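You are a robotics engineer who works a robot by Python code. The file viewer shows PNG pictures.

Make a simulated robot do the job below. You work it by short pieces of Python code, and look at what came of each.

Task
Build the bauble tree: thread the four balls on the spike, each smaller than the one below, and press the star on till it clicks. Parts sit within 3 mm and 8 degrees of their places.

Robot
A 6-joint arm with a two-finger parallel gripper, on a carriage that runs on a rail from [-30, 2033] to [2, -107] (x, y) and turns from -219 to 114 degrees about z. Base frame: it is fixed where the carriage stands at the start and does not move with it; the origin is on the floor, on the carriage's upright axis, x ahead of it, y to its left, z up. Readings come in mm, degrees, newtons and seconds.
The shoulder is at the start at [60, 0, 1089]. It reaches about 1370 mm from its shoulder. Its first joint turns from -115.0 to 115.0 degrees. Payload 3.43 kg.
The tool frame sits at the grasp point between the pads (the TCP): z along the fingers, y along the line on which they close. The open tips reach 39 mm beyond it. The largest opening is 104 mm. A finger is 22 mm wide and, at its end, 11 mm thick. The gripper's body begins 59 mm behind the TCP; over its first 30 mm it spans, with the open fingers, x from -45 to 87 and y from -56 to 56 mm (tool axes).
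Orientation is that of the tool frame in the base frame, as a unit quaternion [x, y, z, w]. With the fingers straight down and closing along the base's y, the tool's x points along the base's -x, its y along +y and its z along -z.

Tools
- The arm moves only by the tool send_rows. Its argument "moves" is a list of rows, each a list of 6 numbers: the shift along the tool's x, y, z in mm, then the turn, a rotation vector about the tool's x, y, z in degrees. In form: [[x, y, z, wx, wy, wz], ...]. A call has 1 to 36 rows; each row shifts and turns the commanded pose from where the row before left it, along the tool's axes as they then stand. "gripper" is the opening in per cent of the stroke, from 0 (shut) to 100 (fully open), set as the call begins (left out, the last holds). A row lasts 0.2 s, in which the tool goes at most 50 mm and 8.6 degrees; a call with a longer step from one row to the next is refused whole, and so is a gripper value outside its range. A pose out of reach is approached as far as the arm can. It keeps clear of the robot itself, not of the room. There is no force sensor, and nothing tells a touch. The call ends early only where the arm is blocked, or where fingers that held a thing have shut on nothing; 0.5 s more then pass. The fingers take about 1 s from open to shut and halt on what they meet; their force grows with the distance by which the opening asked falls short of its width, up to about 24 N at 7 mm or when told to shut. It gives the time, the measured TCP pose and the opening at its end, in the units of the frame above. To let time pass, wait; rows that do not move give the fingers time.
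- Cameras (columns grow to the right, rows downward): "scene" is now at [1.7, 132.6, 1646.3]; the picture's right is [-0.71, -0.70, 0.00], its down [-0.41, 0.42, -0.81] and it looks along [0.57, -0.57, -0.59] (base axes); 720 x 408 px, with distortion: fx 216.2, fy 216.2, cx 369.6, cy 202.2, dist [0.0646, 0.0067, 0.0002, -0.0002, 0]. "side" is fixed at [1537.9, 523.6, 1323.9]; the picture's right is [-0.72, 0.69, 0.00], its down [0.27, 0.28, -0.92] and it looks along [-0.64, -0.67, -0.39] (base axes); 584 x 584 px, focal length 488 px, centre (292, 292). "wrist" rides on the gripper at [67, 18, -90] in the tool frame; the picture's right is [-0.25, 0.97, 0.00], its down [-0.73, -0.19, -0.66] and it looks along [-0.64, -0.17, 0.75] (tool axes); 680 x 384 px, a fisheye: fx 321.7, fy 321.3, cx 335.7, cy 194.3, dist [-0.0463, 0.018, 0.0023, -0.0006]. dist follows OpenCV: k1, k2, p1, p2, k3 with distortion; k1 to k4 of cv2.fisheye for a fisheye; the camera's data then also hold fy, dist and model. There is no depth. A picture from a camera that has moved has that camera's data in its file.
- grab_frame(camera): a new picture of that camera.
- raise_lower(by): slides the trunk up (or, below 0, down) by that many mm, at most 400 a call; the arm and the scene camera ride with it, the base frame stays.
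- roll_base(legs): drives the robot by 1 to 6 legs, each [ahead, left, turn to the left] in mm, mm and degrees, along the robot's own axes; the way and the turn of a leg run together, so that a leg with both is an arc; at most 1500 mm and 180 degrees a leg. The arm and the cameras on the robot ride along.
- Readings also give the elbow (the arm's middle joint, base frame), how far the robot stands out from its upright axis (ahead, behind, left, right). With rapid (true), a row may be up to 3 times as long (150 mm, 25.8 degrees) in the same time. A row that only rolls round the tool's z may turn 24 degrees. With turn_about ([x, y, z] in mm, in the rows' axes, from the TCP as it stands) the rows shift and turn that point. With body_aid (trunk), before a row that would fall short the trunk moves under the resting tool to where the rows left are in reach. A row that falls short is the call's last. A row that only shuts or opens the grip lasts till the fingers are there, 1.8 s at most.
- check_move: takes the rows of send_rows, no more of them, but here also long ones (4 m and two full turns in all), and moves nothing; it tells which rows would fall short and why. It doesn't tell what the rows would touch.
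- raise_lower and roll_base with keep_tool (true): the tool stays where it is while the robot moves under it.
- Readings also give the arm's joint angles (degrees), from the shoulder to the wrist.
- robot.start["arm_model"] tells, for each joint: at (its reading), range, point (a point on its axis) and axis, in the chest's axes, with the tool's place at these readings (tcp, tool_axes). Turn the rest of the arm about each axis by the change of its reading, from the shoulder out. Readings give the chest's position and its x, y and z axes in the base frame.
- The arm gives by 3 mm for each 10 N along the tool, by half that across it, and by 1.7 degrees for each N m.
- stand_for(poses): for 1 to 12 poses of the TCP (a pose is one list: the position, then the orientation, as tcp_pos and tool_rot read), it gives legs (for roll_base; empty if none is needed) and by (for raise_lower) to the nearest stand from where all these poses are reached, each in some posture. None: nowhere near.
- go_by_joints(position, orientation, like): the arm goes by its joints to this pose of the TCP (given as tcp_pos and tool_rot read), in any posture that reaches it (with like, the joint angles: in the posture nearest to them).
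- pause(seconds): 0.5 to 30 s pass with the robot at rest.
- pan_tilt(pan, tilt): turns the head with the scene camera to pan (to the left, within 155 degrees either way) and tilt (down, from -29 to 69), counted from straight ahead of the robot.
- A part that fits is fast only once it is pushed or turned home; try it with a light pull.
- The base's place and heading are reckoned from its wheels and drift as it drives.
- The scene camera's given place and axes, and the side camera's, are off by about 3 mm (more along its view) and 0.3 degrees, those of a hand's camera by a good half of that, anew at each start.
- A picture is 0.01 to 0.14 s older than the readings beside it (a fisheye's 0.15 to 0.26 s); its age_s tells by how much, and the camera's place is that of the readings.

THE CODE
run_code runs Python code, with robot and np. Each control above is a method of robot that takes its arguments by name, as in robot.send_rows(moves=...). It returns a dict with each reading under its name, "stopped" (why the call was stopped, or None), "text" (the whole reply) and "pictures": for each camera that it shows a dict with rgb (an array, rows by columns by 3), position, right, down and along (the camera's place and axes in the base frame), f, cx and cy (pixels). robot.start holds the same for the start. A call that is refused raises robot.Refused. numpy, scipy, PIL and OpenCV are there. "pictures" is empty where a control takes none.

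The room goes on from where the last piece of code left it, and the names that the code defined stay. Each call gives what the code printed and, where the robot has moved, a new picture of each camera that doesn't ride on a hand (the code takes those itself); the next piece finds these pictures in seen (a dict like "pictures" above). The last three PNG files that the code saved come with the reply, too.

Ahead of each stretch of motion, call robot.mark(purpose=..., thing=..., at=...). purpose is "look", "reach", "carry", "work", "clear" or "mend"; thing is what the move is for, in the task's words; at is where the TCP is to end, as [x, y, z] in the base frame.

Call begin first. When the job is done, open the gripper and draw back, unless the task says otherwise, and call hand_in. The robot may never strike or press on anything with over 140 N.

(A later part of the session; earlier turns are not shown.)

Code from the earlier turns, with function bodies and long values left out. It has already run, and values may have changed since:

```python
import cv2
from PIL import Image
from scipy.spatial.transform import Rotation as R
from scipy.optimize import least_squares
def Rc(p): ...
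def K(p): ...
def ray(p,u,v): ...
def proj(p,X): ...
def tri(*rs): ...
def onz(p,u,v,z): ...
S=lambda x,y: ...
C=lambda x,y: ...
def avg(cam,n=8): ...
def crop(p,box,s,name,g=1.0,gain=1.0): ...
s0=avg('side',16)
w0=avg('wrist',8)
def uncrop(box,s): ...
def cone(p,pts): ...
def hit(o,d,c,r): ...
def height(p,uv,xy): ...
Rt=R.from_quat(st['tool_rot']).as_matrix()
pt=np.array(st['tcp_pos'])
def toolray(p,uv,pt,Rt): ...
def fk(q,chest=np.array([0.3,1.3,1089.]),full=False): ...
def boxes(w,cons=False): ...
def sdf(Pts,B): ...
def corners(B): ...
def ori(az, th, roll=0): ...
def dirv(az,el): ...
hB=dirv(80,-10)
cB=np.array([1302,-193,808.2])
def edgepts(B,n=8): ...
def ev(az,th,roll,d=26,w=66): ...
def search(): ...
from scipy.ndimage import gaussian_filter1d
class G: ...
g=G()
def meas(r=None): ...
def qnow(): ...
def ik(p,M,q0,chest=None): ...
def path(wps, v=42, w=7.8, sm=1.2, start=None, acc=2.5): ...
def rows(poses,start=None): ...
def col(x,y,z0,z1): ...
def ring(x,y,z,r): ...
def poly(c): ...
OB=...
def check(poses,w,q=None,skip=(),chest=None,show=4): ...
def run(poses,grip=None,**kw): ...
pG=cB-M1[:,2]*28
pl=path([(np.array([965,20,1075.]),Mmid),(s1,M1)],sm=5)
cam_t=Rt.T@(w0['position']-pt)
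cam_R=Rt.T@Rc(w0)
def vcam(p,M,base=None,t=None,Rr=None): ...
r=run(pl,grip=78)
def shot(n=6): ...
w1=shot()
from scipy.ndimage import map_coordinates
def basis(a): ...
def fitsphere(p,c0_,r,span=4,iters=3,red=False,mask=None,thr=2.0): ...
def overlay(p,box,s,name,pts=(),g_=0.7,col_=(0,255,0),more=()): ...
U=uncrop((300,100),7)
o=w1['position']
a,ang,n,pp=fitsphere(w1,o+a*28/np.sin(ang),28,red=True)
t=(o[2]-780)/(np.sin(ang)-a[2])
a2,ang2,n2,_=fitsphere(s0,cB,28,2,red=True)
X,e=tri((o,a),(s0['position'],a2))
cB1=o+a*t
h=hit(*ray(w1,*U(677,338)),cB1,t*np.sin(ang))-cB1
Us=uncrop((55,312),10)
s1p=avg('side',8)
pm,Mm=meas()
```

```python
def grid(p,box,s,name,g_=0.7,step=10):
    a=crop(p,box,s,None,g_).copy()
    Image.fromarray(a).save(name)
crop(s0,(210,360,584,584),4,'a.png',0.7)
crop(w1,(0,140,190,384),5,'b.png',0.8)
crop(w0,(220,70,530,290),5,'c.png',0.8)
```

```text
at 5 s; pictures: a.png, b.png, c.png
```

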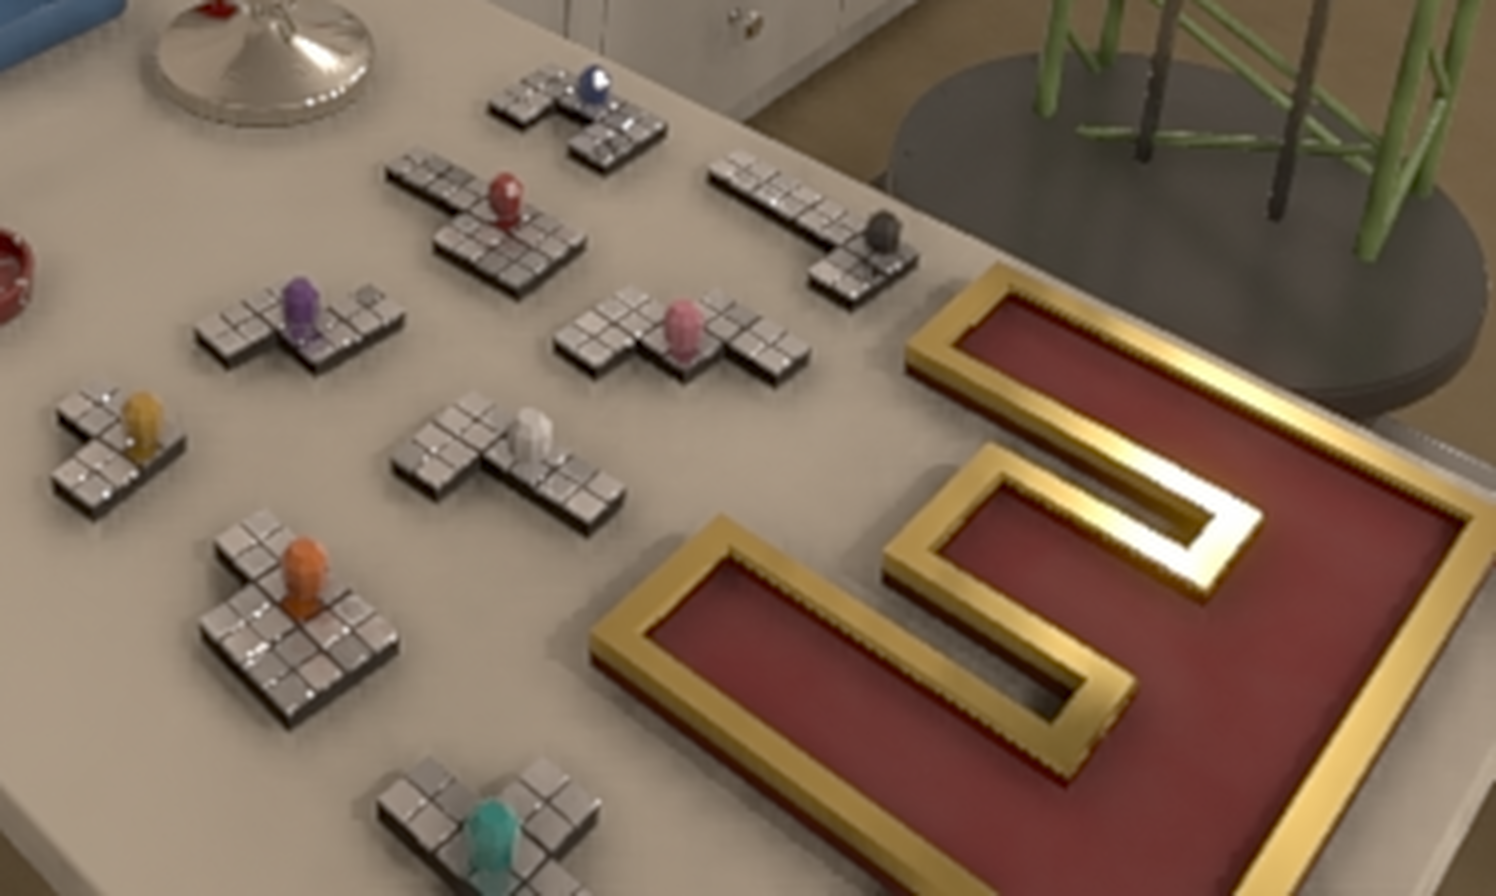

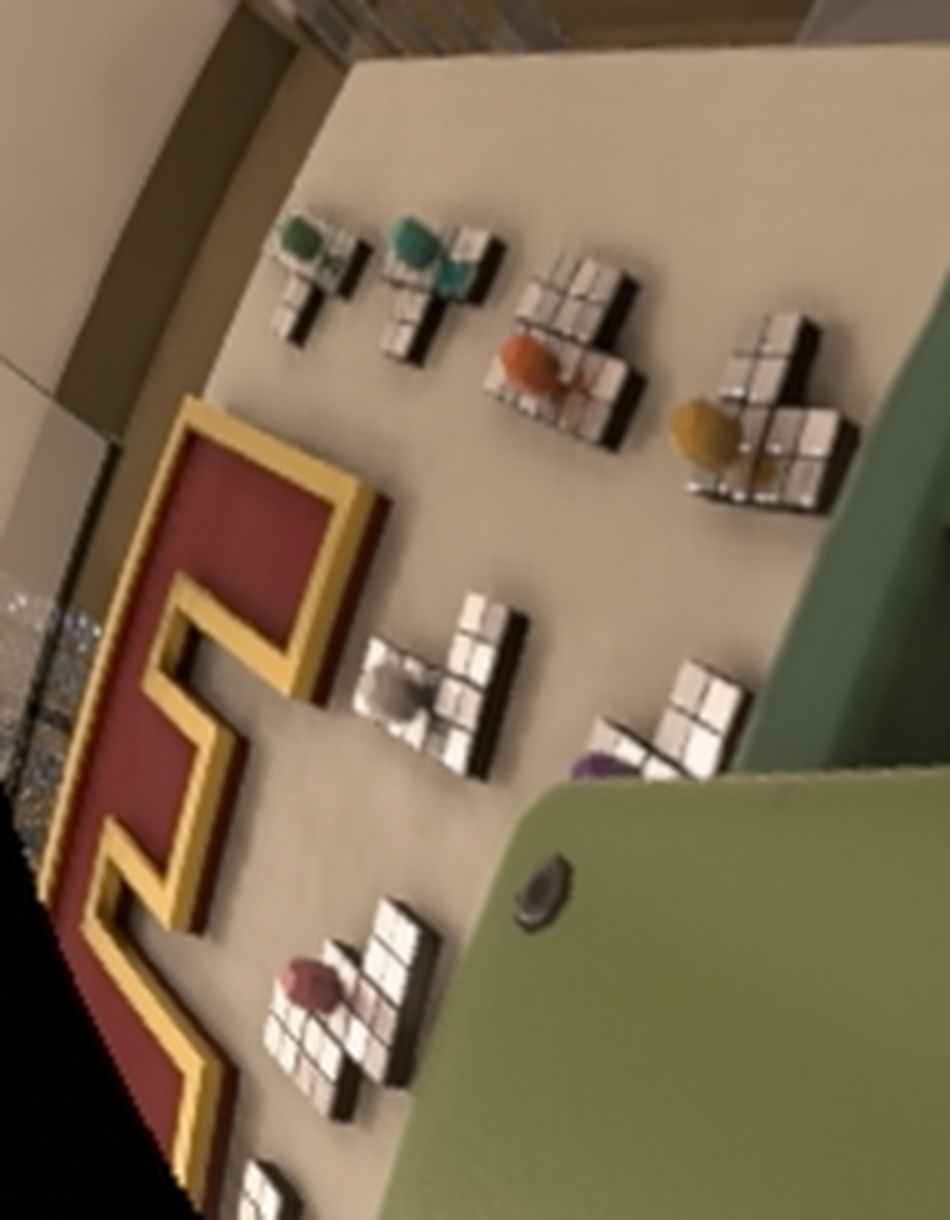

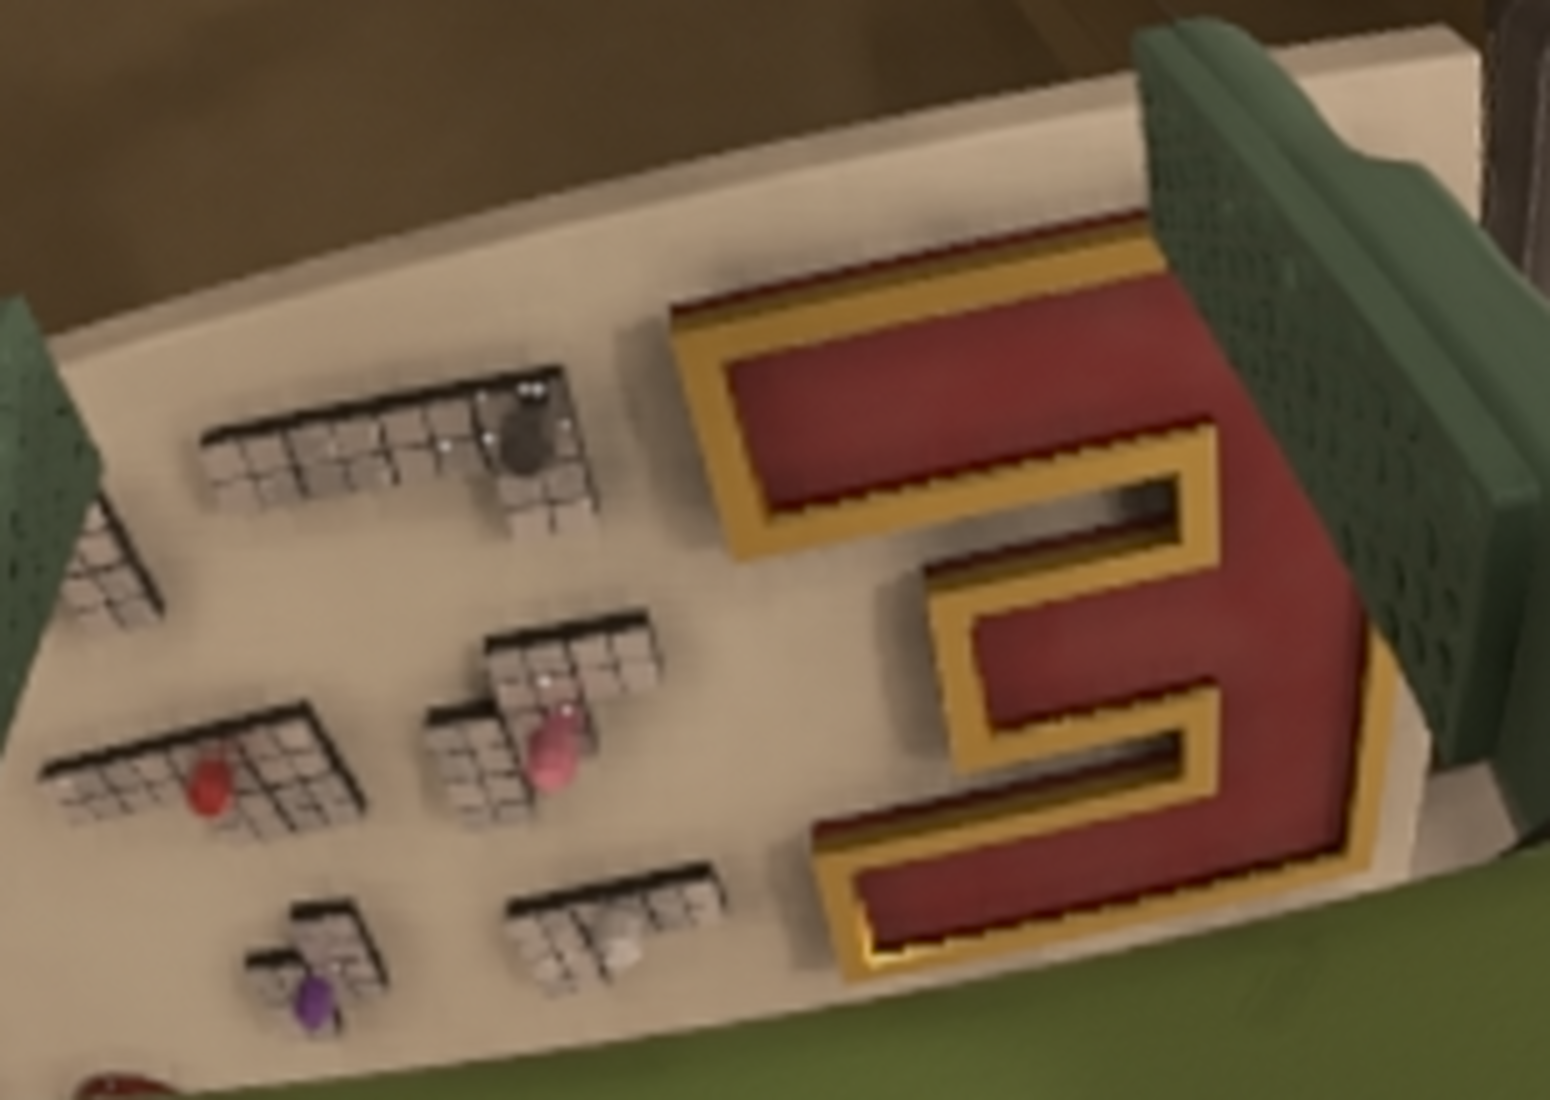

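```python
w0['tp'],w0['tR']=pt,Rt
CAM={'s':s0,'w0':w0,'w1':w1}
A=uncrop((210,360),4);B_=uncrop((0,140),5);C_=uncrop((220,70),5);W1=uncrop((300,100),7);W1s=uncrop((585,170),10);W0=uncrop((10,180),7);Sb=uncrop((190,230),8);S2=uncrop((0,200),2.4)
OBS={
'E1':{'s':A(590,637),'w1':B_(362,480),'w0':C_(848,983)},
'E2':{'s':A(722,514),'w1':B_(290,695),'w0':C_(813,856)},
'E3':{'s':A(884,553),'w1':B_(222,727),'w0':C_(957,775)},
'E4':{'s':A(992,441),'w1':B_(168,925),'w0':C_(927,598)},
'E5':{'s':A(905,346),'w1':B_(205,1065),'w0':C_(737,565)},
'E6':{'s':A(1001,262),'w0':C_(672,337)},
'E7':{'s':A(1064,765),'w1':B_(177,574),'w0':C_(1217,791)},
'E8':{'s':A(1203,585),'w1':B_(105,820),'w0':C_(1219,560)},
'pink':{'s':A(684,322),'w1':B_(310,985),'w0':C_(552,764)},
'white':{'s':A(531,432),'w1':B_(393,690),'w0':C_(622,945)},
'purple':{'s':A(300,299),'w0':C_(313,1003)},
'red':{'s':A(506,194),'w0':C_(209,789)},
'black':{'s':A(884,231),'w0':C_(524,446)},
'orange':{'s':A(304,565),'w1':B_(529,362)},
'yellow':{'s':A(142,416),'w1':B_(705,433)},
'teal':{'s':A(492,828),'w1':B_(413,241)},
'wick':{'s':Us(686,466),'w1':W1(255,262)},
'shoulder':{'s':Us(697,541),'w1':W1(301,372)},
'cup':{'s':S2(429,461),'w1':(280,271)},
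'big':{'s':tuple(proj(s0,cB)),'w1':W1(478,353)},
'tip':{'s':Sb(268,86),'w0':W0(149,856)},
'foot':{'s':Sb(306,701),'w0':W0(447,320)},
'corner':{'s':Sb(78,524),'w0':W0(158,280)},
'board':{'s':Us(898,98),'w0':W0(562,657)},
'startop':{'s':Us(157,194),'w1':W1s(637,228)},
}
Sg=uncrop((90,200),7);Sg0=uncrop((440,60),4)
KN=[('s',Sg(135,874),w1['tp']+w1['tR']@[0,44,39]),('s',Sg(402,957),w1['tp']+w1['tR']@[0,-44,39])]
def adj(p,d):
    # d: shift (camera axes) and turn (deg, camera axes)
    q=dict(p);Q0=Rc(p);Q=Q0@R.from_rotvec(d[3:],degrees=True).as_matrix();q.update(position=p['position']+Q0@d[:3],right=Q[:,0],down=Q[:,1],along=Q[:,2]);return q
def bundle(show=True):
    names=list(OBS);X0=np.array([tri(*[ray(CAM[c],*uv) for c,uv in OBS[n].items()])[0] for n in names]); wn=[c for c in CAM if c!='s']; nw=len(wn)
    def cams(x): return {c:(adj(CAM[c],x[:6]) if c=='s' else adj(CAM[c],x[6:12]+x[12+6*wn.index(c):18+6*wn.index(c)])) for c in CAM}
    def f(x):
        cs=cams(x);X=x[12+6*nw:].reshape(-1,3);o=[x[:6]/[3,3,5,.3,.3,.3],x[6:12]/[1.8,1.8,2.5,.18,.18,.18],(x[12:12+6*nw].reshape(-1,6)/[.4,.4,.4,.06,.06,.06]).ravel()]
        for c in cs:
            ii=[i for i,n in enumerate(names) if c in OBS[n]]
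            if ii:o.append(((proj(cs[c],X[ii]).reshape(-1,2)-[OBS[names[i]][c] for i in ii])/.5).ravel())
        for c,uv,Xk in KN:o.append((proj(cs[c],Xk)-uv)/.6)
        return np.concatenate(o)
    s=least_squares(f,np.r_[np.zeros(12+6*nw),X0.ravel()],loss='soft_l1',f_scale=2);x=s.x
    sd=np.sqrt(np.diag(np.linalg.inv(s.jac.T@s.jac)))
    g.ds,g.dw=x[:6],x[6:12];g.X=dict(zip(names,x[12+6*nw:].reshape(-1,3)));g.cs=cams(x)
    print('side',np.round(x[:6],2).tolist(),'wrist',np.round(x[6:12],2).tolist(),'+-',np.round(sd[6:12],2).tolist(),'rms',np.sqrt(np.mean(s.fun**2)).round(2))
    if show:
        for n in (names if show is True else show):print(n,g.X[n],{c:np.round(proj(g.cs[c],g.X[n])-uv,1).tolist() for c,uv in OBS[n].items()})
    print([proj(g.cs[c],Xk)-uv for c,uv,Xk in KN])
bundle()
```

```text
side [-4.24, 3.46, -6.3, -0.05, -0.09, -0.16] wrist [1.06, 1.27, 0.51, -0.03, 0.16, -0.1] +- [1.0, 1.03, 1.43, 0.13, 0.1, 0.14] rms 0.58
E1 [1152.1  237.8  792.9] {'s': [0.1, -0.2], 'w1': [0.3, -0.1], 'w0': [0.1, -0.0]}
E2 [1077.3  236.1  793.8] {'s': [-0.2, -0.0], 'w1': [0.1, 0.4], 'w0': [0.4, 0.2]}
E3 [1050.8  285.6  793.6] {'s': [-0.2, 0.1], 'w1': [-0.3, 0.0], 'w0': [0.1, -0.2]}
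E4 [975.7 284.5 794.8] {'s': [-0.4, 0.1], 'w1': [-0.0, 0.9], 'w0': [0.6, 0.3]}
E5 [950.5 233.7 793.8] {'s': [0.3, -0.2], 'w1': [0.2, -0.6], 'w0': [-0.3, -0.2]}
E6 [876.1 233.  794.3] {'s': [-0.4, -0.2], 'w0': [0.3, -0.2]}
E7 [1084.7  370.9  794.7] {'s': [0.5, 0.2], 'w1': [0.1, 0.3], 'w0': [-0.7, 0.6]}
E8 [983.8 369.6 794.7] {'s': [0.7, 0.0], 'w1': [0.5, 0.4], 'w0': [-0.4, 0.7]}
pink [1007.9  166.7  797.8] {'s': [-0.2, -0.2], 'w1': [-0.1, -0.3], 'w0': [-0.0, -0.5]}
white [1100.   165.4  797.5] {'s': [-0.3, 0.4], 'w1': [-0.8, -0.1], 'w0': [-0.4, -0.4]}
purple [1109.9   49.4  796.6] {'s': [-0.1, -0.1], 'w0': [0.1, -0.1]}
red [995.2  59.6 796.3] {'s': [-0.1, -0.1], 'w0': [0.1, -0.1]}
black [896.8 189.6 796.8] {'s': [-0.1, -0.1], 'w0': [0.1, -0.0]}
orange [1203.7  153.2  797.1] {'s': [-0.1, 0.0], 'w1': [-0.1, 0.0]}
yellow [1198.6   58.   796.4] {'s': [0.2, -0.1], 'w1': [0.1, -0.1]}
teal [1231.7  265.3  798.4] {'s': [-0.2, 0.1], 'w1': [-0.3, 0.2]}
wick [1256.6 -199.4  892.7] {'s': [-0.1, -0.0], 'w1': [-0.0, 0.0]}
shoulder [1255.9 -200.1  877.1] {'s': [0.2, 0.0], 'w1': [0.0, -0.1]}
cup [1185.4 -150.4  815.1] {'s': [0.1, -0.0], 'w1': [0.0, -0.0]}
big [1310.  -195.3  802.8] {'s': [-0.2, -0.0], 'w1': [-0.1, 0.1]}
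tip [ 907.3 -381.9  990.4] {'s': [-0.0, -0.3], 'w0': [0.2, -0.2]}
foot [ 906.7 -380.5  790. ] {'s': [0.0, 0.1], 'w0': [-0.1, 0.1]}
corner [ 863.2 -575.   776.8] {'s': [-0.0, -0.0], 'w0': [0.0, -0.0]}
board [1067.8 -506.4  788.8] {'s': [-0.1, -0.3], 'w0': [0.3, -0.3]}
startop [1262.  -435.4  856.8] {'s': [0.3, 0.3], 'w1': [0.1, -0.1]}
[array([0.7, 0.7]), array([-0.2, -0. ])]
at 5 s; pictures: none, as the robot has not moved
```

```python
def boxes(w,cons=False):
    h=w/2;B=[]
    for s in(1,-1):
        for z0,z1,t in[(10,39,11),(-59,10,15)]:
            B.append(((-11,min(s*h,s*(h+t)),z0),(11,max(s*h,s*(h+t)),z1)))
    B+=[((-22,-57,-116),(22,57,-59)),((-45,-22,-105),(-20,22,-59)),((25,-8,-128),(90,42,-74)),((-38,-38,-180),(38,38,-115)),((-52,-52,-265),(52,52,-172))]
    return np.array(B,float)
sc=g.cs['s']; TZ=775.5
TB=np.array([[(858,-575,750),(1324,490,TZ)]],float)
cB=np.array([1310,-195.3,803.3]); cand=np.array([1255.8,-200.])
BALL={}
for n,pts in [('R2',[(350,127),(420,157),(447,215),(420,280),(350,312),(285,288),(256,222),(282,157)]),('S1',[(1105,108),(1180,140),(1213,210),(1190,290),(1110,338),(1030,310),(997,235),(1025,150)]),('S3',[(470,274),(530,300),(549,350),(530,410),(470,437),(405,410),(387,355),(415,297)])]:
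    a,ang,sd=cone(sc,[Us(*q) for q in pts]); o=sc['position']; t=(o[2]-787.5)/(np.sin(ang)-a[2]); BALL[n]=(o+a*t,t*np.sin(ang)); print(n,*BALL[n]); OB[n]=(BALL[n][0][None],BALL[n][1])
OB.update(candle=(col(*cand,TZ,877),11),wick=(col(*cand,877,893),1),cup=(ring(1185.4,-150.4,815,15),0),spike=(col(907,-381.5,790,991),2),stand=(ring(907,-381.5,790,53),0),star=(np.array([[1262,-435,828.]]),30),
 stick=(col(986,-112,776,902),20),tray=(poly([onz(sc,*S2(*q),803) for q in [(483,408),(581,365),(503,323),(407,369)]]),0),board=(poly([(1067,-507,788),(1070,-347,788),(1289,-351,788),(1286,-511,788)]),0))
for th in (18,20,22,24):
  for az in (10,14,18,22):
    M=ori(az,th,180);p=cB-M[:,2]*29
    print(th,az,[{k:round(sdf((OB[k][0]-p)@M,boxes(w)).min()-OB[k][1],1) for k in ks} for w,ks in [(72,('candle','wick','cup','tray','S1')),(54,('candle',))]])
```

```text
R2 [1205.  -496.   807.7] 20.247335012608435
S1 [1086.  -370.6  811.9] 24.428606869110094
S3 [1210.1 -423.3  804.4] 16.899459294573475
18 10 [{'candle': np.float64(11.7), 'wick': np.float64(22.7), 'cup': np.float64(-1.1), 'tray': np.float64(13.0), 'S1': np.float64(59.2)}, {'candle': np.float64(11.2)}]
18 14 [{'candle': np.float64(12.2), 'wick': np.float64(23.2), 'cup': np.float64(2.0), 'tray': np.float64(13.0), 'S1': np.float64(42.6)}, {'candle': np.float64(7.4)}]
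18 18 [{'candle': np.float64(12.7), 'wick': np.float64(24.2), 'cup': np.float64(9.3), 'tray': np.float64(13.0), 'S1': np.float64(26.3)}, {'candle': np.float64(3.7)}]
18 22 [{'candle': np.float64(9.1), 'wick': np.float64(26.0), 'cup': np.float64(16.4), 'tray': np.float64(13.0), 'S1': np.float64(11.6)}, {'candle': np.float64(0.1)}]
20 10 [{'candle': np.float64(10.0), 'wick': np.float64(20.4), 'cup': np.float64(2.5), 'tray': np.float64(20.2), 'S1': np.float64(61.3)}, {'candle': np.float64(10.0)}]
20 14 [{'candle': np.float64(10.5), 'wick': np.float64(20.8), 'cup': np.float64(4.1), 'tray': np.float64(20.2), 'S1': np.float64(45.7)}, {'candle': np.float64(7.4)}]
20 18 [{'candle': np.float64(11.2), 'wick': np.float64(21.9), 'cup': np.float64(9.6), 'tray': np.float64(20.2), 'S1': np.float64(30.8)}, {'candle': np.float64(3.7)}]
20 22 [{'candle': np.float64(9.1), 'wick': np.float64(23.8), 'cup': np.float64(16.4), 'tray': np.float64(20.2), 'S1': np.float64(18.3)}, {'candle': np.float64(0.1)}]
22 10 [{'candle': np.float64(8.2), 'wick': np.float64(18.2), 'cup': np.float64(5.6), 'tray': np.float64(27.4), 'S1': np.float64(64.1)}, {'candle': np.float64(8.2)}]
22 14 [{'candle': np.float64(8.7), 'wick': np.float64(18.6), 'cup': np.float64(6.7), 'tray': np.float64(27.4), 'S1': np.float64(49.6)}, {'candle': np.float64(7.4)}]
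22 18 [{'candle': np.float64(9.4), 'wick': np.float64(19.7), 'cup': np.float64(10.9), 'tray': np.float64(27.4), 'S1': np.float64(36.2)}, {'candle': np.float64(3.7)}]
22 22 [{'candle': np.float64(9.1), 'wick': np.float64(21.6), 'cup': np.float64(16.8), 'tray': np.float64(27.4), 'S1': np.float64(25.7)}, {'candle': np.float64(0.1)}]
24 10 [{'candle': np.float64(6.3), 'wick': np.float64(16.0), 'cup': np.float64(8.9), 'tray': np.float64(34.5), 'S1': np.float64(67.6)}, {'candle': np.float64(6.3)}]
24 14 [{'candle': np.float64(6.8), 'wick': np.float64(16.4), 'cup': np.float64(9.8), 'tray': np.float64(34.6), 'S1': np.float64(54.2)}, {'candle': np.float64(6.8)}]
24 18 [{'candle': np.float64(7.5), 'wick': np.float64(17.6), 'cup': np.float64(12.9), 'tray': np.float64(34.6), 'S1': np.float64(42.3)}, {'candle': np.float64(3.7)}]
24 22 [{'candle': np.float64(8.5), 'wick': np.float64(19.6), 'cup': np.float64(17.8), 'tray': np.float64(34.6), 'S1': np.float64(33.4)}, {'candle': np.float64(0.1)}]
at 5 s; pictures: none, as the robot has not moved
```

```python
M1=ori(13,23,180); pG=cB-M1[:,2]*29
s2=pG-dirv(13,0)*22+[0,0,34]
pl=path([(s2,M1)],v=28)
check(pl,78)
robot.mark(purpose='reach',thing='largest ball',at=[float(x) for x in pG])
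run(pl,grip=70)
w2=shot(); s2p=avg('side',6)
crop(w2,(0,0,680,384),2,'a.png',0.7)
crop(s2p,(60,280,240,450),6,'b.png',0.7)
```

```text
0 [1203.6 -225.   943.4] [ 16.8  66.1  71.5 122.4  39.2  37.3] 
4 [1251.6 -209.7  866.3] [ 14.5  73.4  61.7 124.9  32.4  38.8] 
6 [1262.6 -206.3  848.6] [ 14.   75.2  59.  125.   30.7  39.6] 
n 7 max joint step 3.0 {'candle': (19, 3, 'hand'), 'cup': (36, 6, 'hand'), 'wick': (29, 2, 'hand'), 'table': (48, 6)}
stopped None t 7.2 tcp [1260.9 -203.6  849.4] err [-1.7  2.7  0.8] [-0.09, 0.06, 0.02] width 69.9 q [ 13.9  75.   59.5 125.4  30.8  39.1] chest [0.3, 1.3, 1089.0]
at 7 s; pictures: scene, side, a.png, b.png
```

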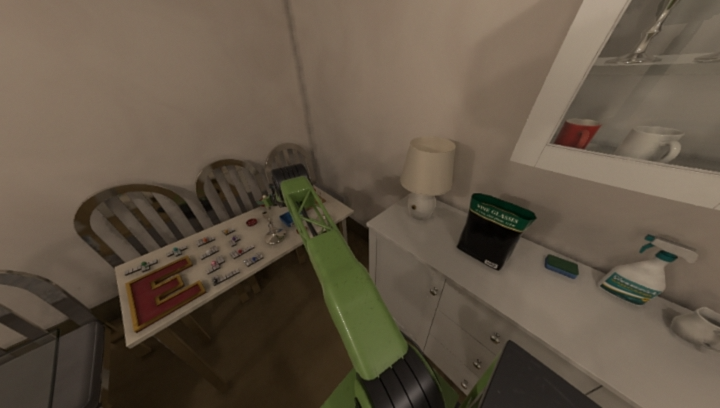

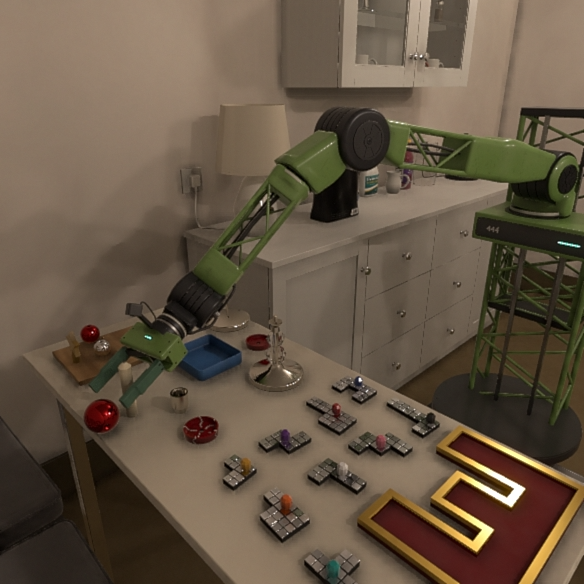

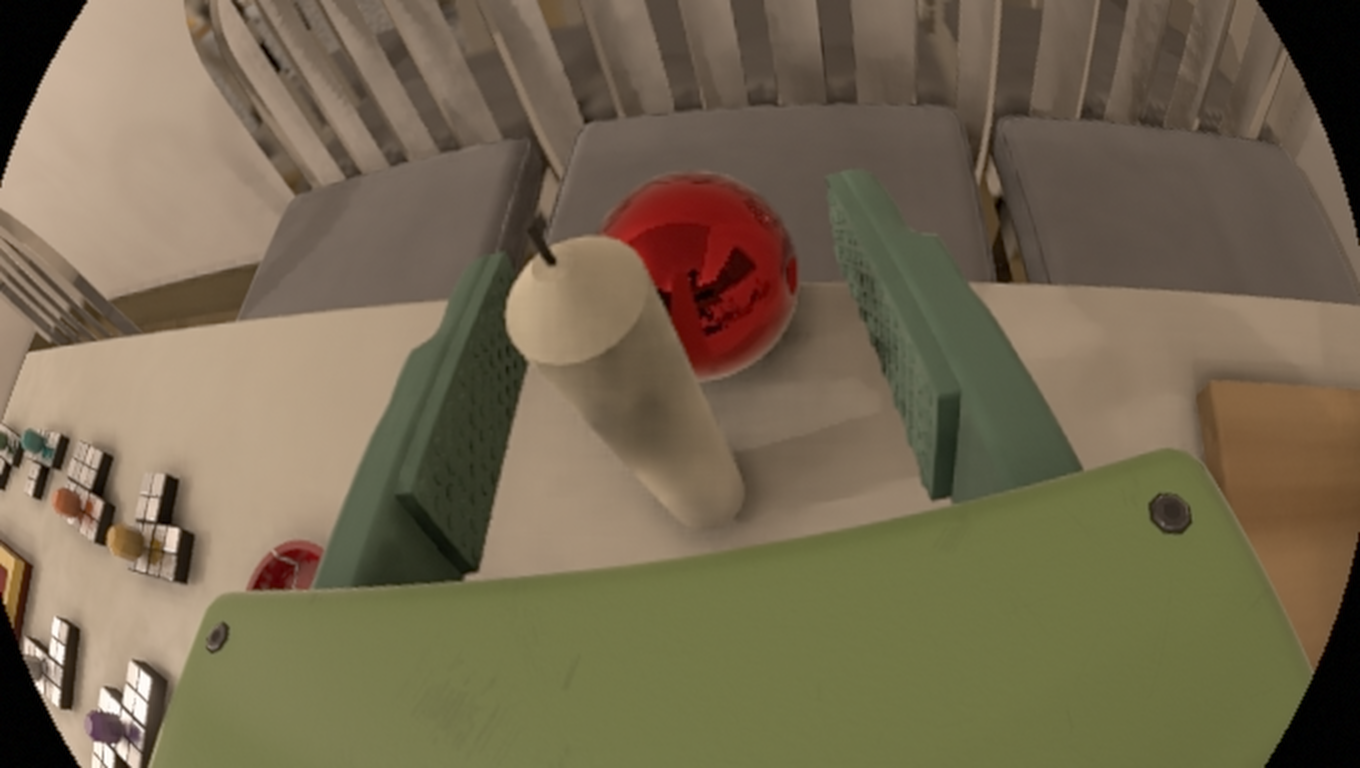

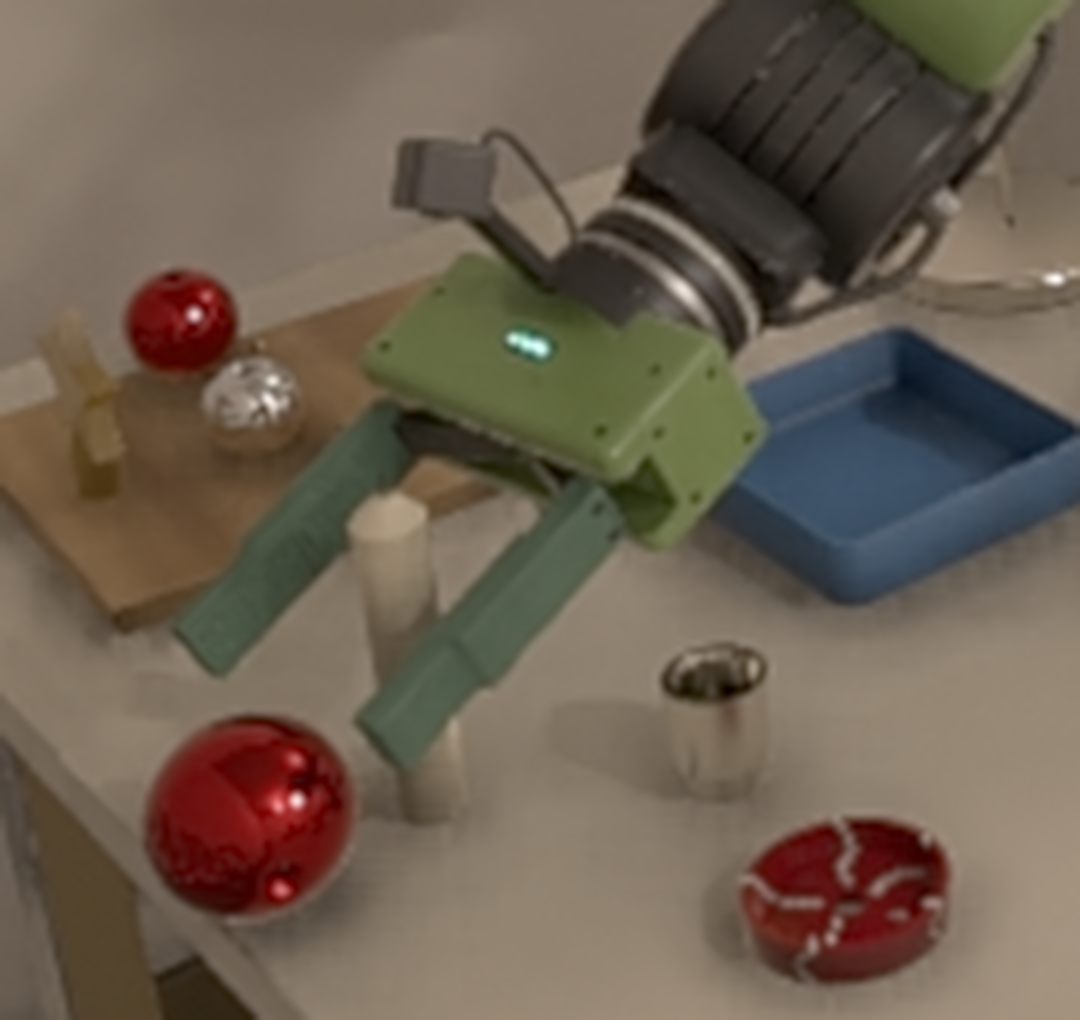

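```python
def toolpose(p):
    M=Rc(p)@cam_R.T; return p['position']-M@cam_t,M
for w in (w1,w2):
    a,b=toolpose(w); print(a,w['tp'],np.round(R.from_matrix(b@w['tR'].T).as_rotvec(degrees=True),2).tolist())
print({k:v for k,v in robot.grab_frame(camera='wrist').items() if k!='pictures'})
for w in (w1,w2):
    wc=adj(w,g.dw); a,ang,n,pp=fitsphere(wc,cB,28,span=4); o=wc['position']; t=(o[2]-TZ)/(np.sin(ang)-a[2]); print(n,'on table',o+a*t,t*np.sin(ang)); w['ball']=(proj(wc,o+a*t),ang)
overlay(w2,(240,70,420,280),6,'a.png',pp)
crop(w2,(0,160,190,384),5,'b.png',0.8)
```

```text
[1201.6 -223.4  947.2] [1200.9 -224.4  946.5] [-0.09, 0.03, -0.05]
[1262.7 -203.3  850.8] [1260.9 -203.6  849.4] [0.08, -0.1, 0.16]
{'stopped': None, 'text': 'taken', 'taken': ''}
119 on table [1309.1 -195.6  804.2] 28.650528236773873
96 on table [1308.2 -194.9  804.2] 28.730081297877636
at 7 s; pictures: a.png, b.png
```

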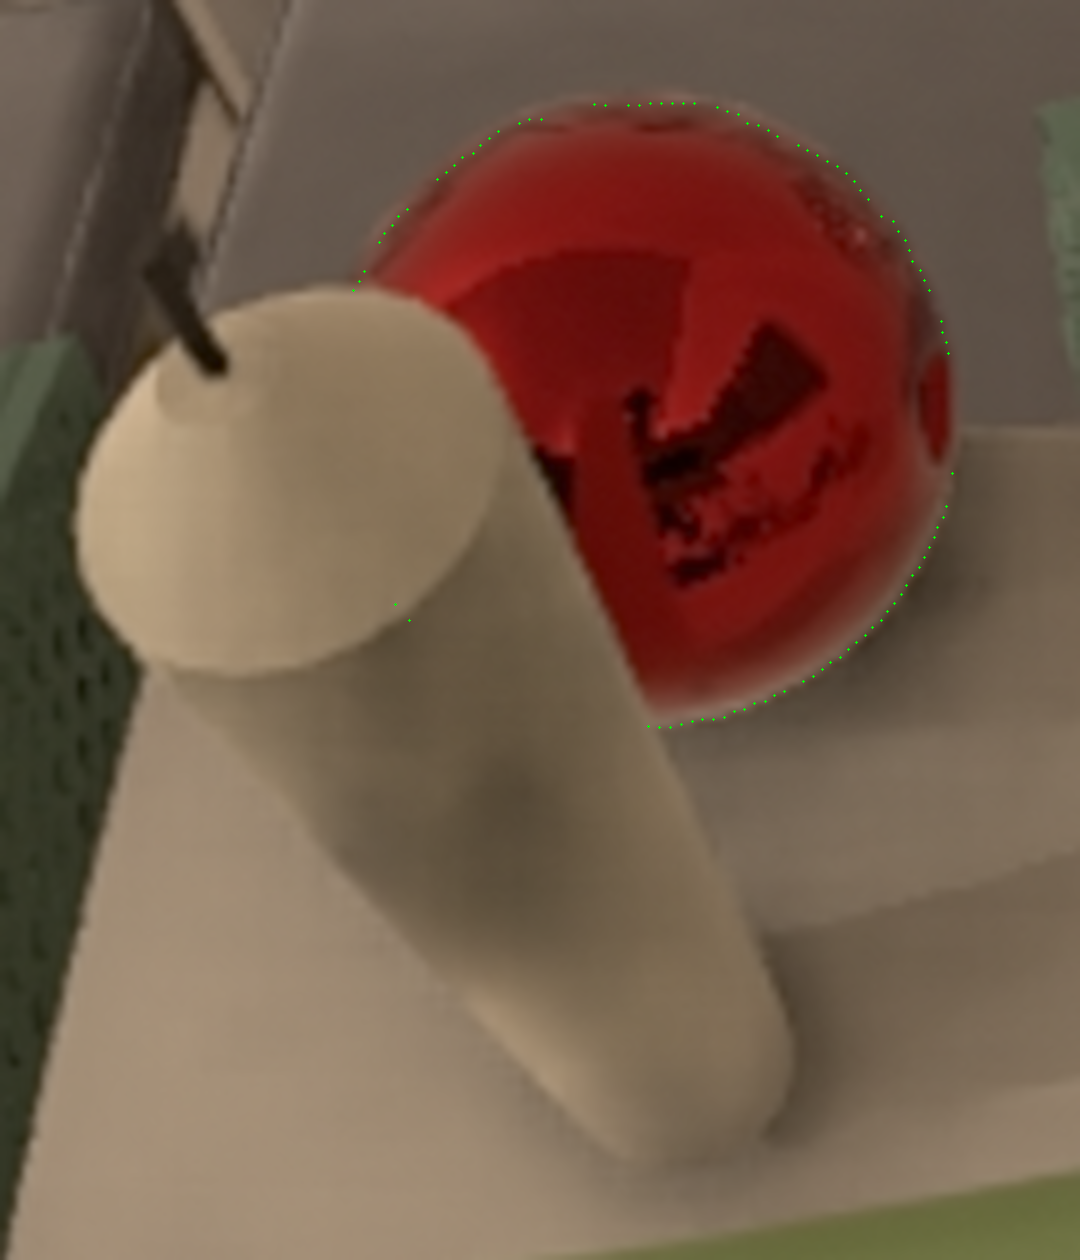

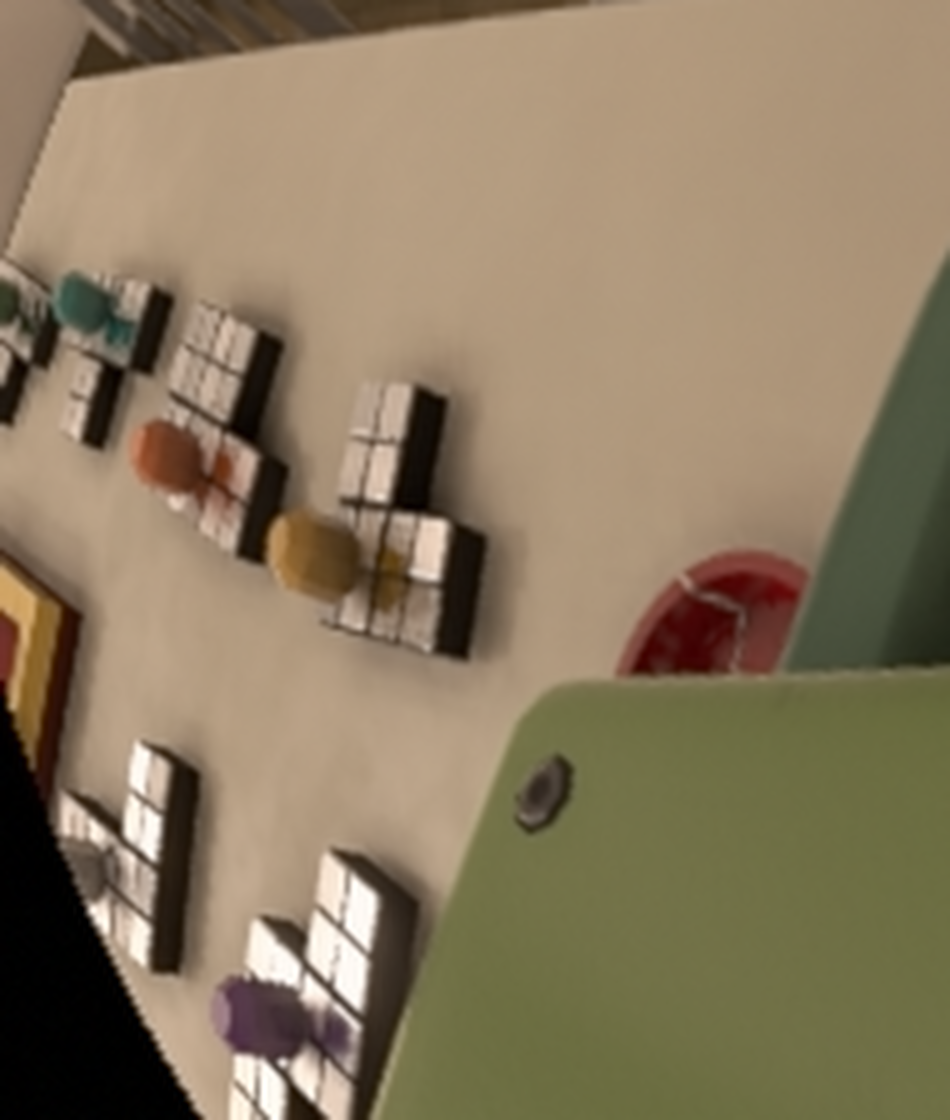

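```python
for w in (w0,w1,w2): print(w['tR'].T@(w['position']-w['tp']))
def tile(items,name,cols=3):
    ims=[crop(p,b,s,None,g_) for p,b,s,g_ in items]
    rowsi=[np.concatenate(ims[i:i+cols],1) for i in range(0,len(ims),cols)]
    Image.fromarray(np.concatenate(rowsi,0)).save(name)
BX=[(w0,(150,220,230,300)),(w1,(175,220,255,300)),(w2,(180,220,260,300)),(w0,(475,160,555,240)),(w1,(445,175,525,255)),(w2,(435,185,515,265))]
tile([(p,b,6,0.55) for p,b in BX],'a.png')
BX2=[(w0,(190,115,250,175)),(w1,(215,115,275,175)),(w2,(215,115,275,175)),(w0,(430,65,490,125)),(w1,(405,75,465,135)),(w2,(400,75,460,135))]
tile([(p,b,8,0.55) for p,b in BX2],'b.png')
```

```text
[ 67.   18.3 -90.7]
[ 68.1  17.4 -89.9]
[ 68.8  18.7 -89.7]
at 7 s; pictures: a.png, b.png
```

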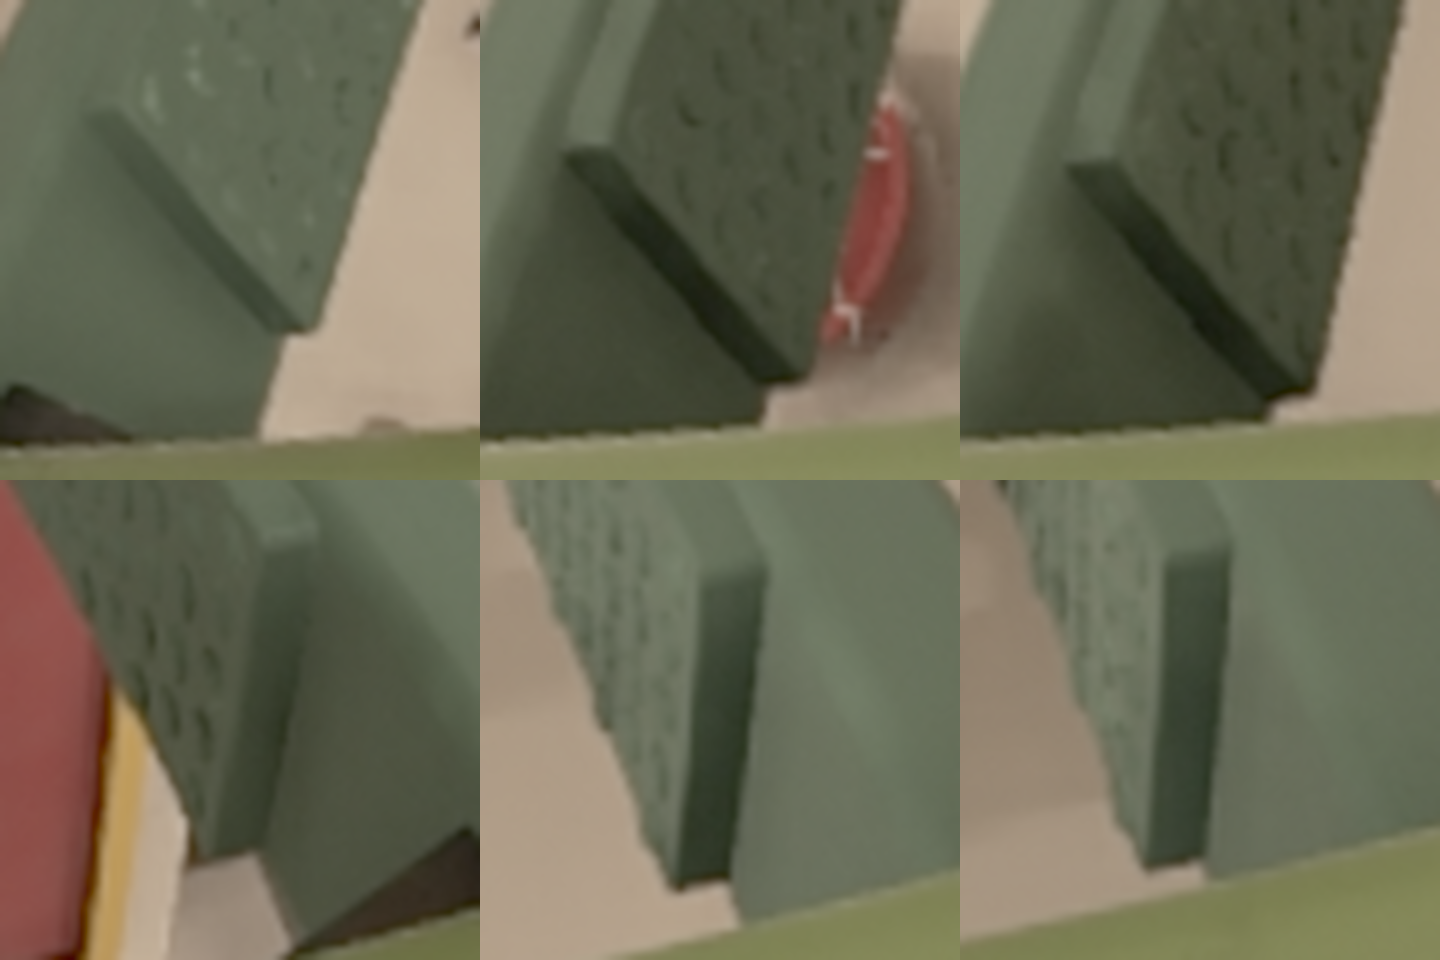

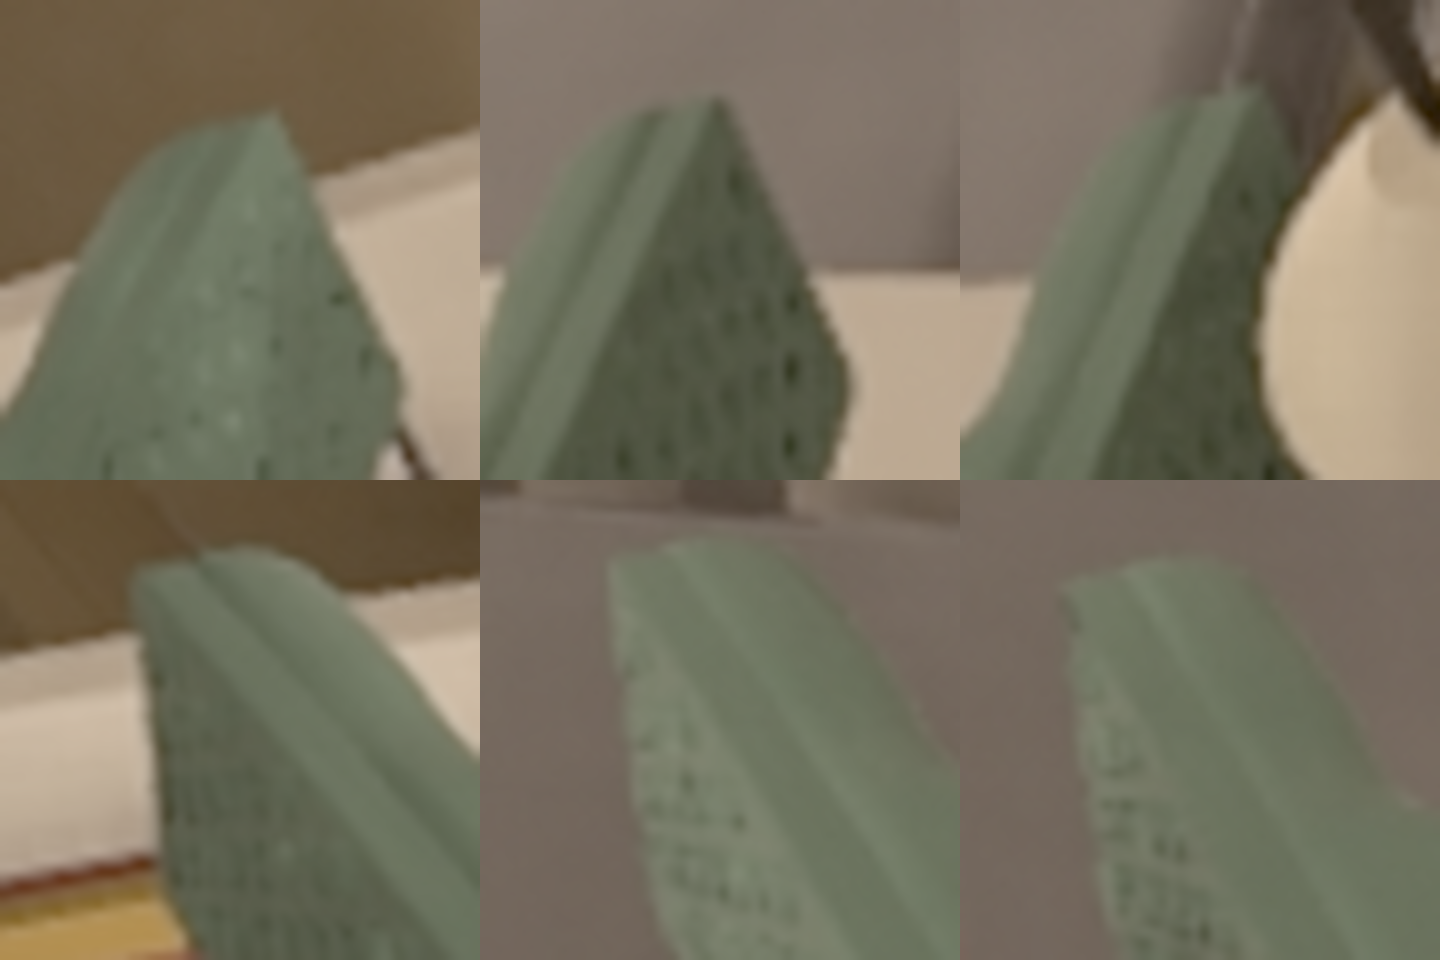

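```python
def tp_(BX,s,x,y):
    i=int(y//480)*3+int(x//480); return uncrop(BX[i][1],s)(x%480,y%480)
W=[104.0,78.0,70.0]
F=[]
for k,pts in [('rt',[(125,108),(612,146),(1118,160),(260,548),(700,576),(1166,556)]),('rb',[(316,330),(807,380),(1314,394),(203,864),(675,890),(1146,872)])]:
    for i,q in enumerate(pts): F.append((k,(-1 if i<3 else 1),W[i%3],tp_(BX,6,*q)))
for i,q in enumerate([(276,110),(720,94),(1258,86),(132,574),(606,560),(1060,584)]): F.append(('ft',(-1 if i<3 else 1),W[i%3],tp_(BX2,8,*q)))
for i,q in enumerate([(404,384),(856,376)]): F.append(('fb',-1,W[i],tp_(BX2,8,*q)))
Rm=R.from_matrix([w['tR'].T@Rc(w) for w in (w0,w1,w2)]).mean().as_matrix()
def f(x):
    c=vcam(np.zeros(3),np.eye(3),t=x[:3],Rr=Rm@R.from_rotvec(x[3:6],degrees=True).as_matrix()); hw,zr,zf,dy=x[6:10];o=[x[3:6]/.2,(x[:3]-[67.3,18,-90])/2.5,[(zf-38.5)/.7,dy/.3]]
    for k,s,w,uv in F: o.append((proj(c,[hw if k[1]=='t' else -hw,s*(w/2+dy),zr if k[0]=='r' else zf])-uv)/.5)
    return np.concatenate(o)
s=least_squares(f,[67,18,-90,0,0,0,10,-30,39,0]); print(np.round(s.x,2).tolist(),np.round(np.sqrt(np.diag(np.linalg.inv(s.jac.T@s.jac))),2).tolist(),s.fun.std())
print('bundle shift in tool axes',Rm@g.dw[:3])
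true_t=s.x[:3]; true_R=Rm@R.from_rotvec(s.x[3:6],degrees=True).as_matrix()
```

```text
[69.75, 17.7, -95.11, -0.01, 0.18, 0.16, 10.93, -34.89, 38.9, 3.15] [0.35, 0.25, 0.91, 0.1, 0.11, 0.05, 0.08, 0.76, 0.68, 0.2] 7.0142375359107945
bundle shift in tool axes [-1.5  0.7 -0.5]
at 7 s; pictures: none, as the robot has not moved
```

```python
def f(x):
    c=vcam(np.zeros(3),np.eye(3),t=x[:3],Rr=Rm@R.from_rotvec(x[3:6],degrees=True).as_matrix()); hw,zr,zf,dy,dyf,hwf=x[6:12];o=[x[3:6]/.2,(x[:3]-[67.3,18,-90])/2.5,[(zf-38.5)/1.5]]
    for k,s,w,uv in F:
        fr=k[0]=='f'
        o.append((proj(c,[(hwf if fr else hw)*(1 if k[1]=='t' else -1),s*(w/2+(dyf if fr else dy)),zf if fr else zr])-uv)/.5)
    return np.concatenate(o)
s=least_squares(f,[67,18,-90,0,0,0,10,-30,39,0,0,10]); print(np.round(s.x,2).tolist(),np.round(np.sqrt(np.diag(np.linalg.inv(s.jac.T@s.jac))),2).tolist(),s.fun.std())
for a,b in zip(F,s.fun[7:].reshape(-1,2)): print(a[:3],b*.5)
c=vcam(np.zeros(3),np.eye(3),t=np.array([67.3,18,-90]),Rr=Rm)
for k in('rt','rb','ft'):
  for sg in(-1,1):
    rs=[(ray(c,*uv)[0]-[0,sg*w/2,0],ray(c,*uv)[1]) for kk,s_,w,uv in F if kk==k and s_==sg]; print(k,sg,tri(*rs))
```

```text
[74.2, 19.03, -99.76, -0.2, 0.1, 0.22, 11.7, -36.11, 42.01, 5.96, 5.96, 11.31] [0.54, 0.29, 1.5, 0.17, 0.11, 0.05, 0.11, 1.34, 1.32, 0.31, 0.34, 0.14] 6.768006749145879
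('rt', -1, 104.0) [-1.5  8.6]
('rt', -1, 78.0) [ 0.  -2.1]
('rt', -1, 70.0) [ 0.1 -6. ]
('rt', 1, 104.0) [1.8 9. ]
('rt', 1, 78.0) [-0.8 -2.1]
('rt', 1, 70.0) [-1.4 -6. ]
('rb', -1, 104.0) [0.3 8.6]
('rb', -1, 78.0) [ 0.2 -2.1]
('rb', -1, 70.0) [-0.4 -5.3]
('rb', 1, 104.0) [1.7 8.4]
('rb', 1, 78.0) [-1.1 -2.6]
('rb', 1, 70.0) [-0.7 -7. ]
('ft', -1, 104.0) [-0.2  3.6]
('ft', -1, 78.0) [ 0.7 -1. ]
('ft', -1, 70.0) [ 0.3 -2. ]
('ft', 1, 104.0) [-0.1  3.1]
('ft', 1, 78.0) [ 0.3 -1. ]
('ft', 1, 70.0) [ 0.6 -2.5]
('fb', -1, 104.0) [0.7 2.3]
('fb', -1, 78.0) [-0.2 -2. ]
rt -1 (array([  6.7,  -5.1, -27.8]), [2.9, 0.9, 2.1])
rt 1 (array([  9.4,   3. , -30.3]), [2.5, 0.7, 1.8])
rb -1 (array([ -9.6,  -0.2, -32.5]), [3.1, 1.0, 2.1])
rb 1 (array([ -9.9,   2.1, -32.3]), [3.0, 0.9, 2.1])
ft -1 (array([  2.6, -10. ,  57.5]), [1.8, 0.6, 1.2])
ft 1 (array([ 9.5,  2.4, 41.9]), [1.5, 0.4, 1.1])
at 7 s; pictures: none, as the robot has not moved
```

```python
def f(x):
    c=vcam(np.zeros(3),np.eye(3),t=x[:3],Rr=Rm@R.from_rotvec(x[3:6],degrees=True).as_matrix()); hw,zr,zf,dy=x[6:10];o=[x[3:6]/.2,(x[:3]-[67.3,18,-90])/2.5,[(zf-38.5)/1.]]
    for k,s,w,uv in F:
        fr=k[0]=='f'; dz={104:0,78:x[10],70:x[11]}[w]; dx={104:0,78:x[12],70:x[13]}[w]
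        o.append((proj(c,[dx+hw*(1 if k[1]=='t' else -1),s*(w/2+dy),dz+(zf if fr else zr)])-uv)/.5)
    return np.concatenate(o)
s=least_squares(f,[67,18,-90,0,0,0,10,-30,39,0,0,0,0,0]); print(np.round(s.x,2).tolist(),np.round(np.sqrt(np.diag(np.linalg.inv(s.jac.T@s.jac))),2).tolist(),s.fun.std())
print((s.fun[7:].reshape(-1,2)*.5).round(1).tolist())
true_t=s.x[:3]; true_R=Rm@R.from_rotvec(s.x[3:6],degrees=True).as_matrix()
```

```text
[66.72, 16.6, -92.39, 0.02, 0.3, 0.09, 10.54, -31.09, 38.88, 1.24, -4.73, -6.16, 0.16, 0.12] [0.6, 0.31, 1.4, 0.11, 0.11, 0.05, 0.12, 1.09, 0.94, 0.44, 0.21, 0.24, 0.22, 0.26] 0.6885423927213601
[[-0.2, 0.1], [-0.3, -0.3], [-0.2, -0.4], [-0.2, -0.1], [0.1, 0.3], [-0.2, 0.6], [0.3, 0.6], [0.1, 0.1], [-0.1, 0.4], [0.7, -0.7], [-0.6, -0.0], [-0.3, -0.4], [-0.3, 0.3], [0.2, -0.4], [0.1, -0.1], [-0.2, 0.2], [0.5, -0.0], [0.6, -0.1], [0.6, -0.2], [-0.1, 0.2]]
at 7 s; pictures: none, as the robot has not moved
```

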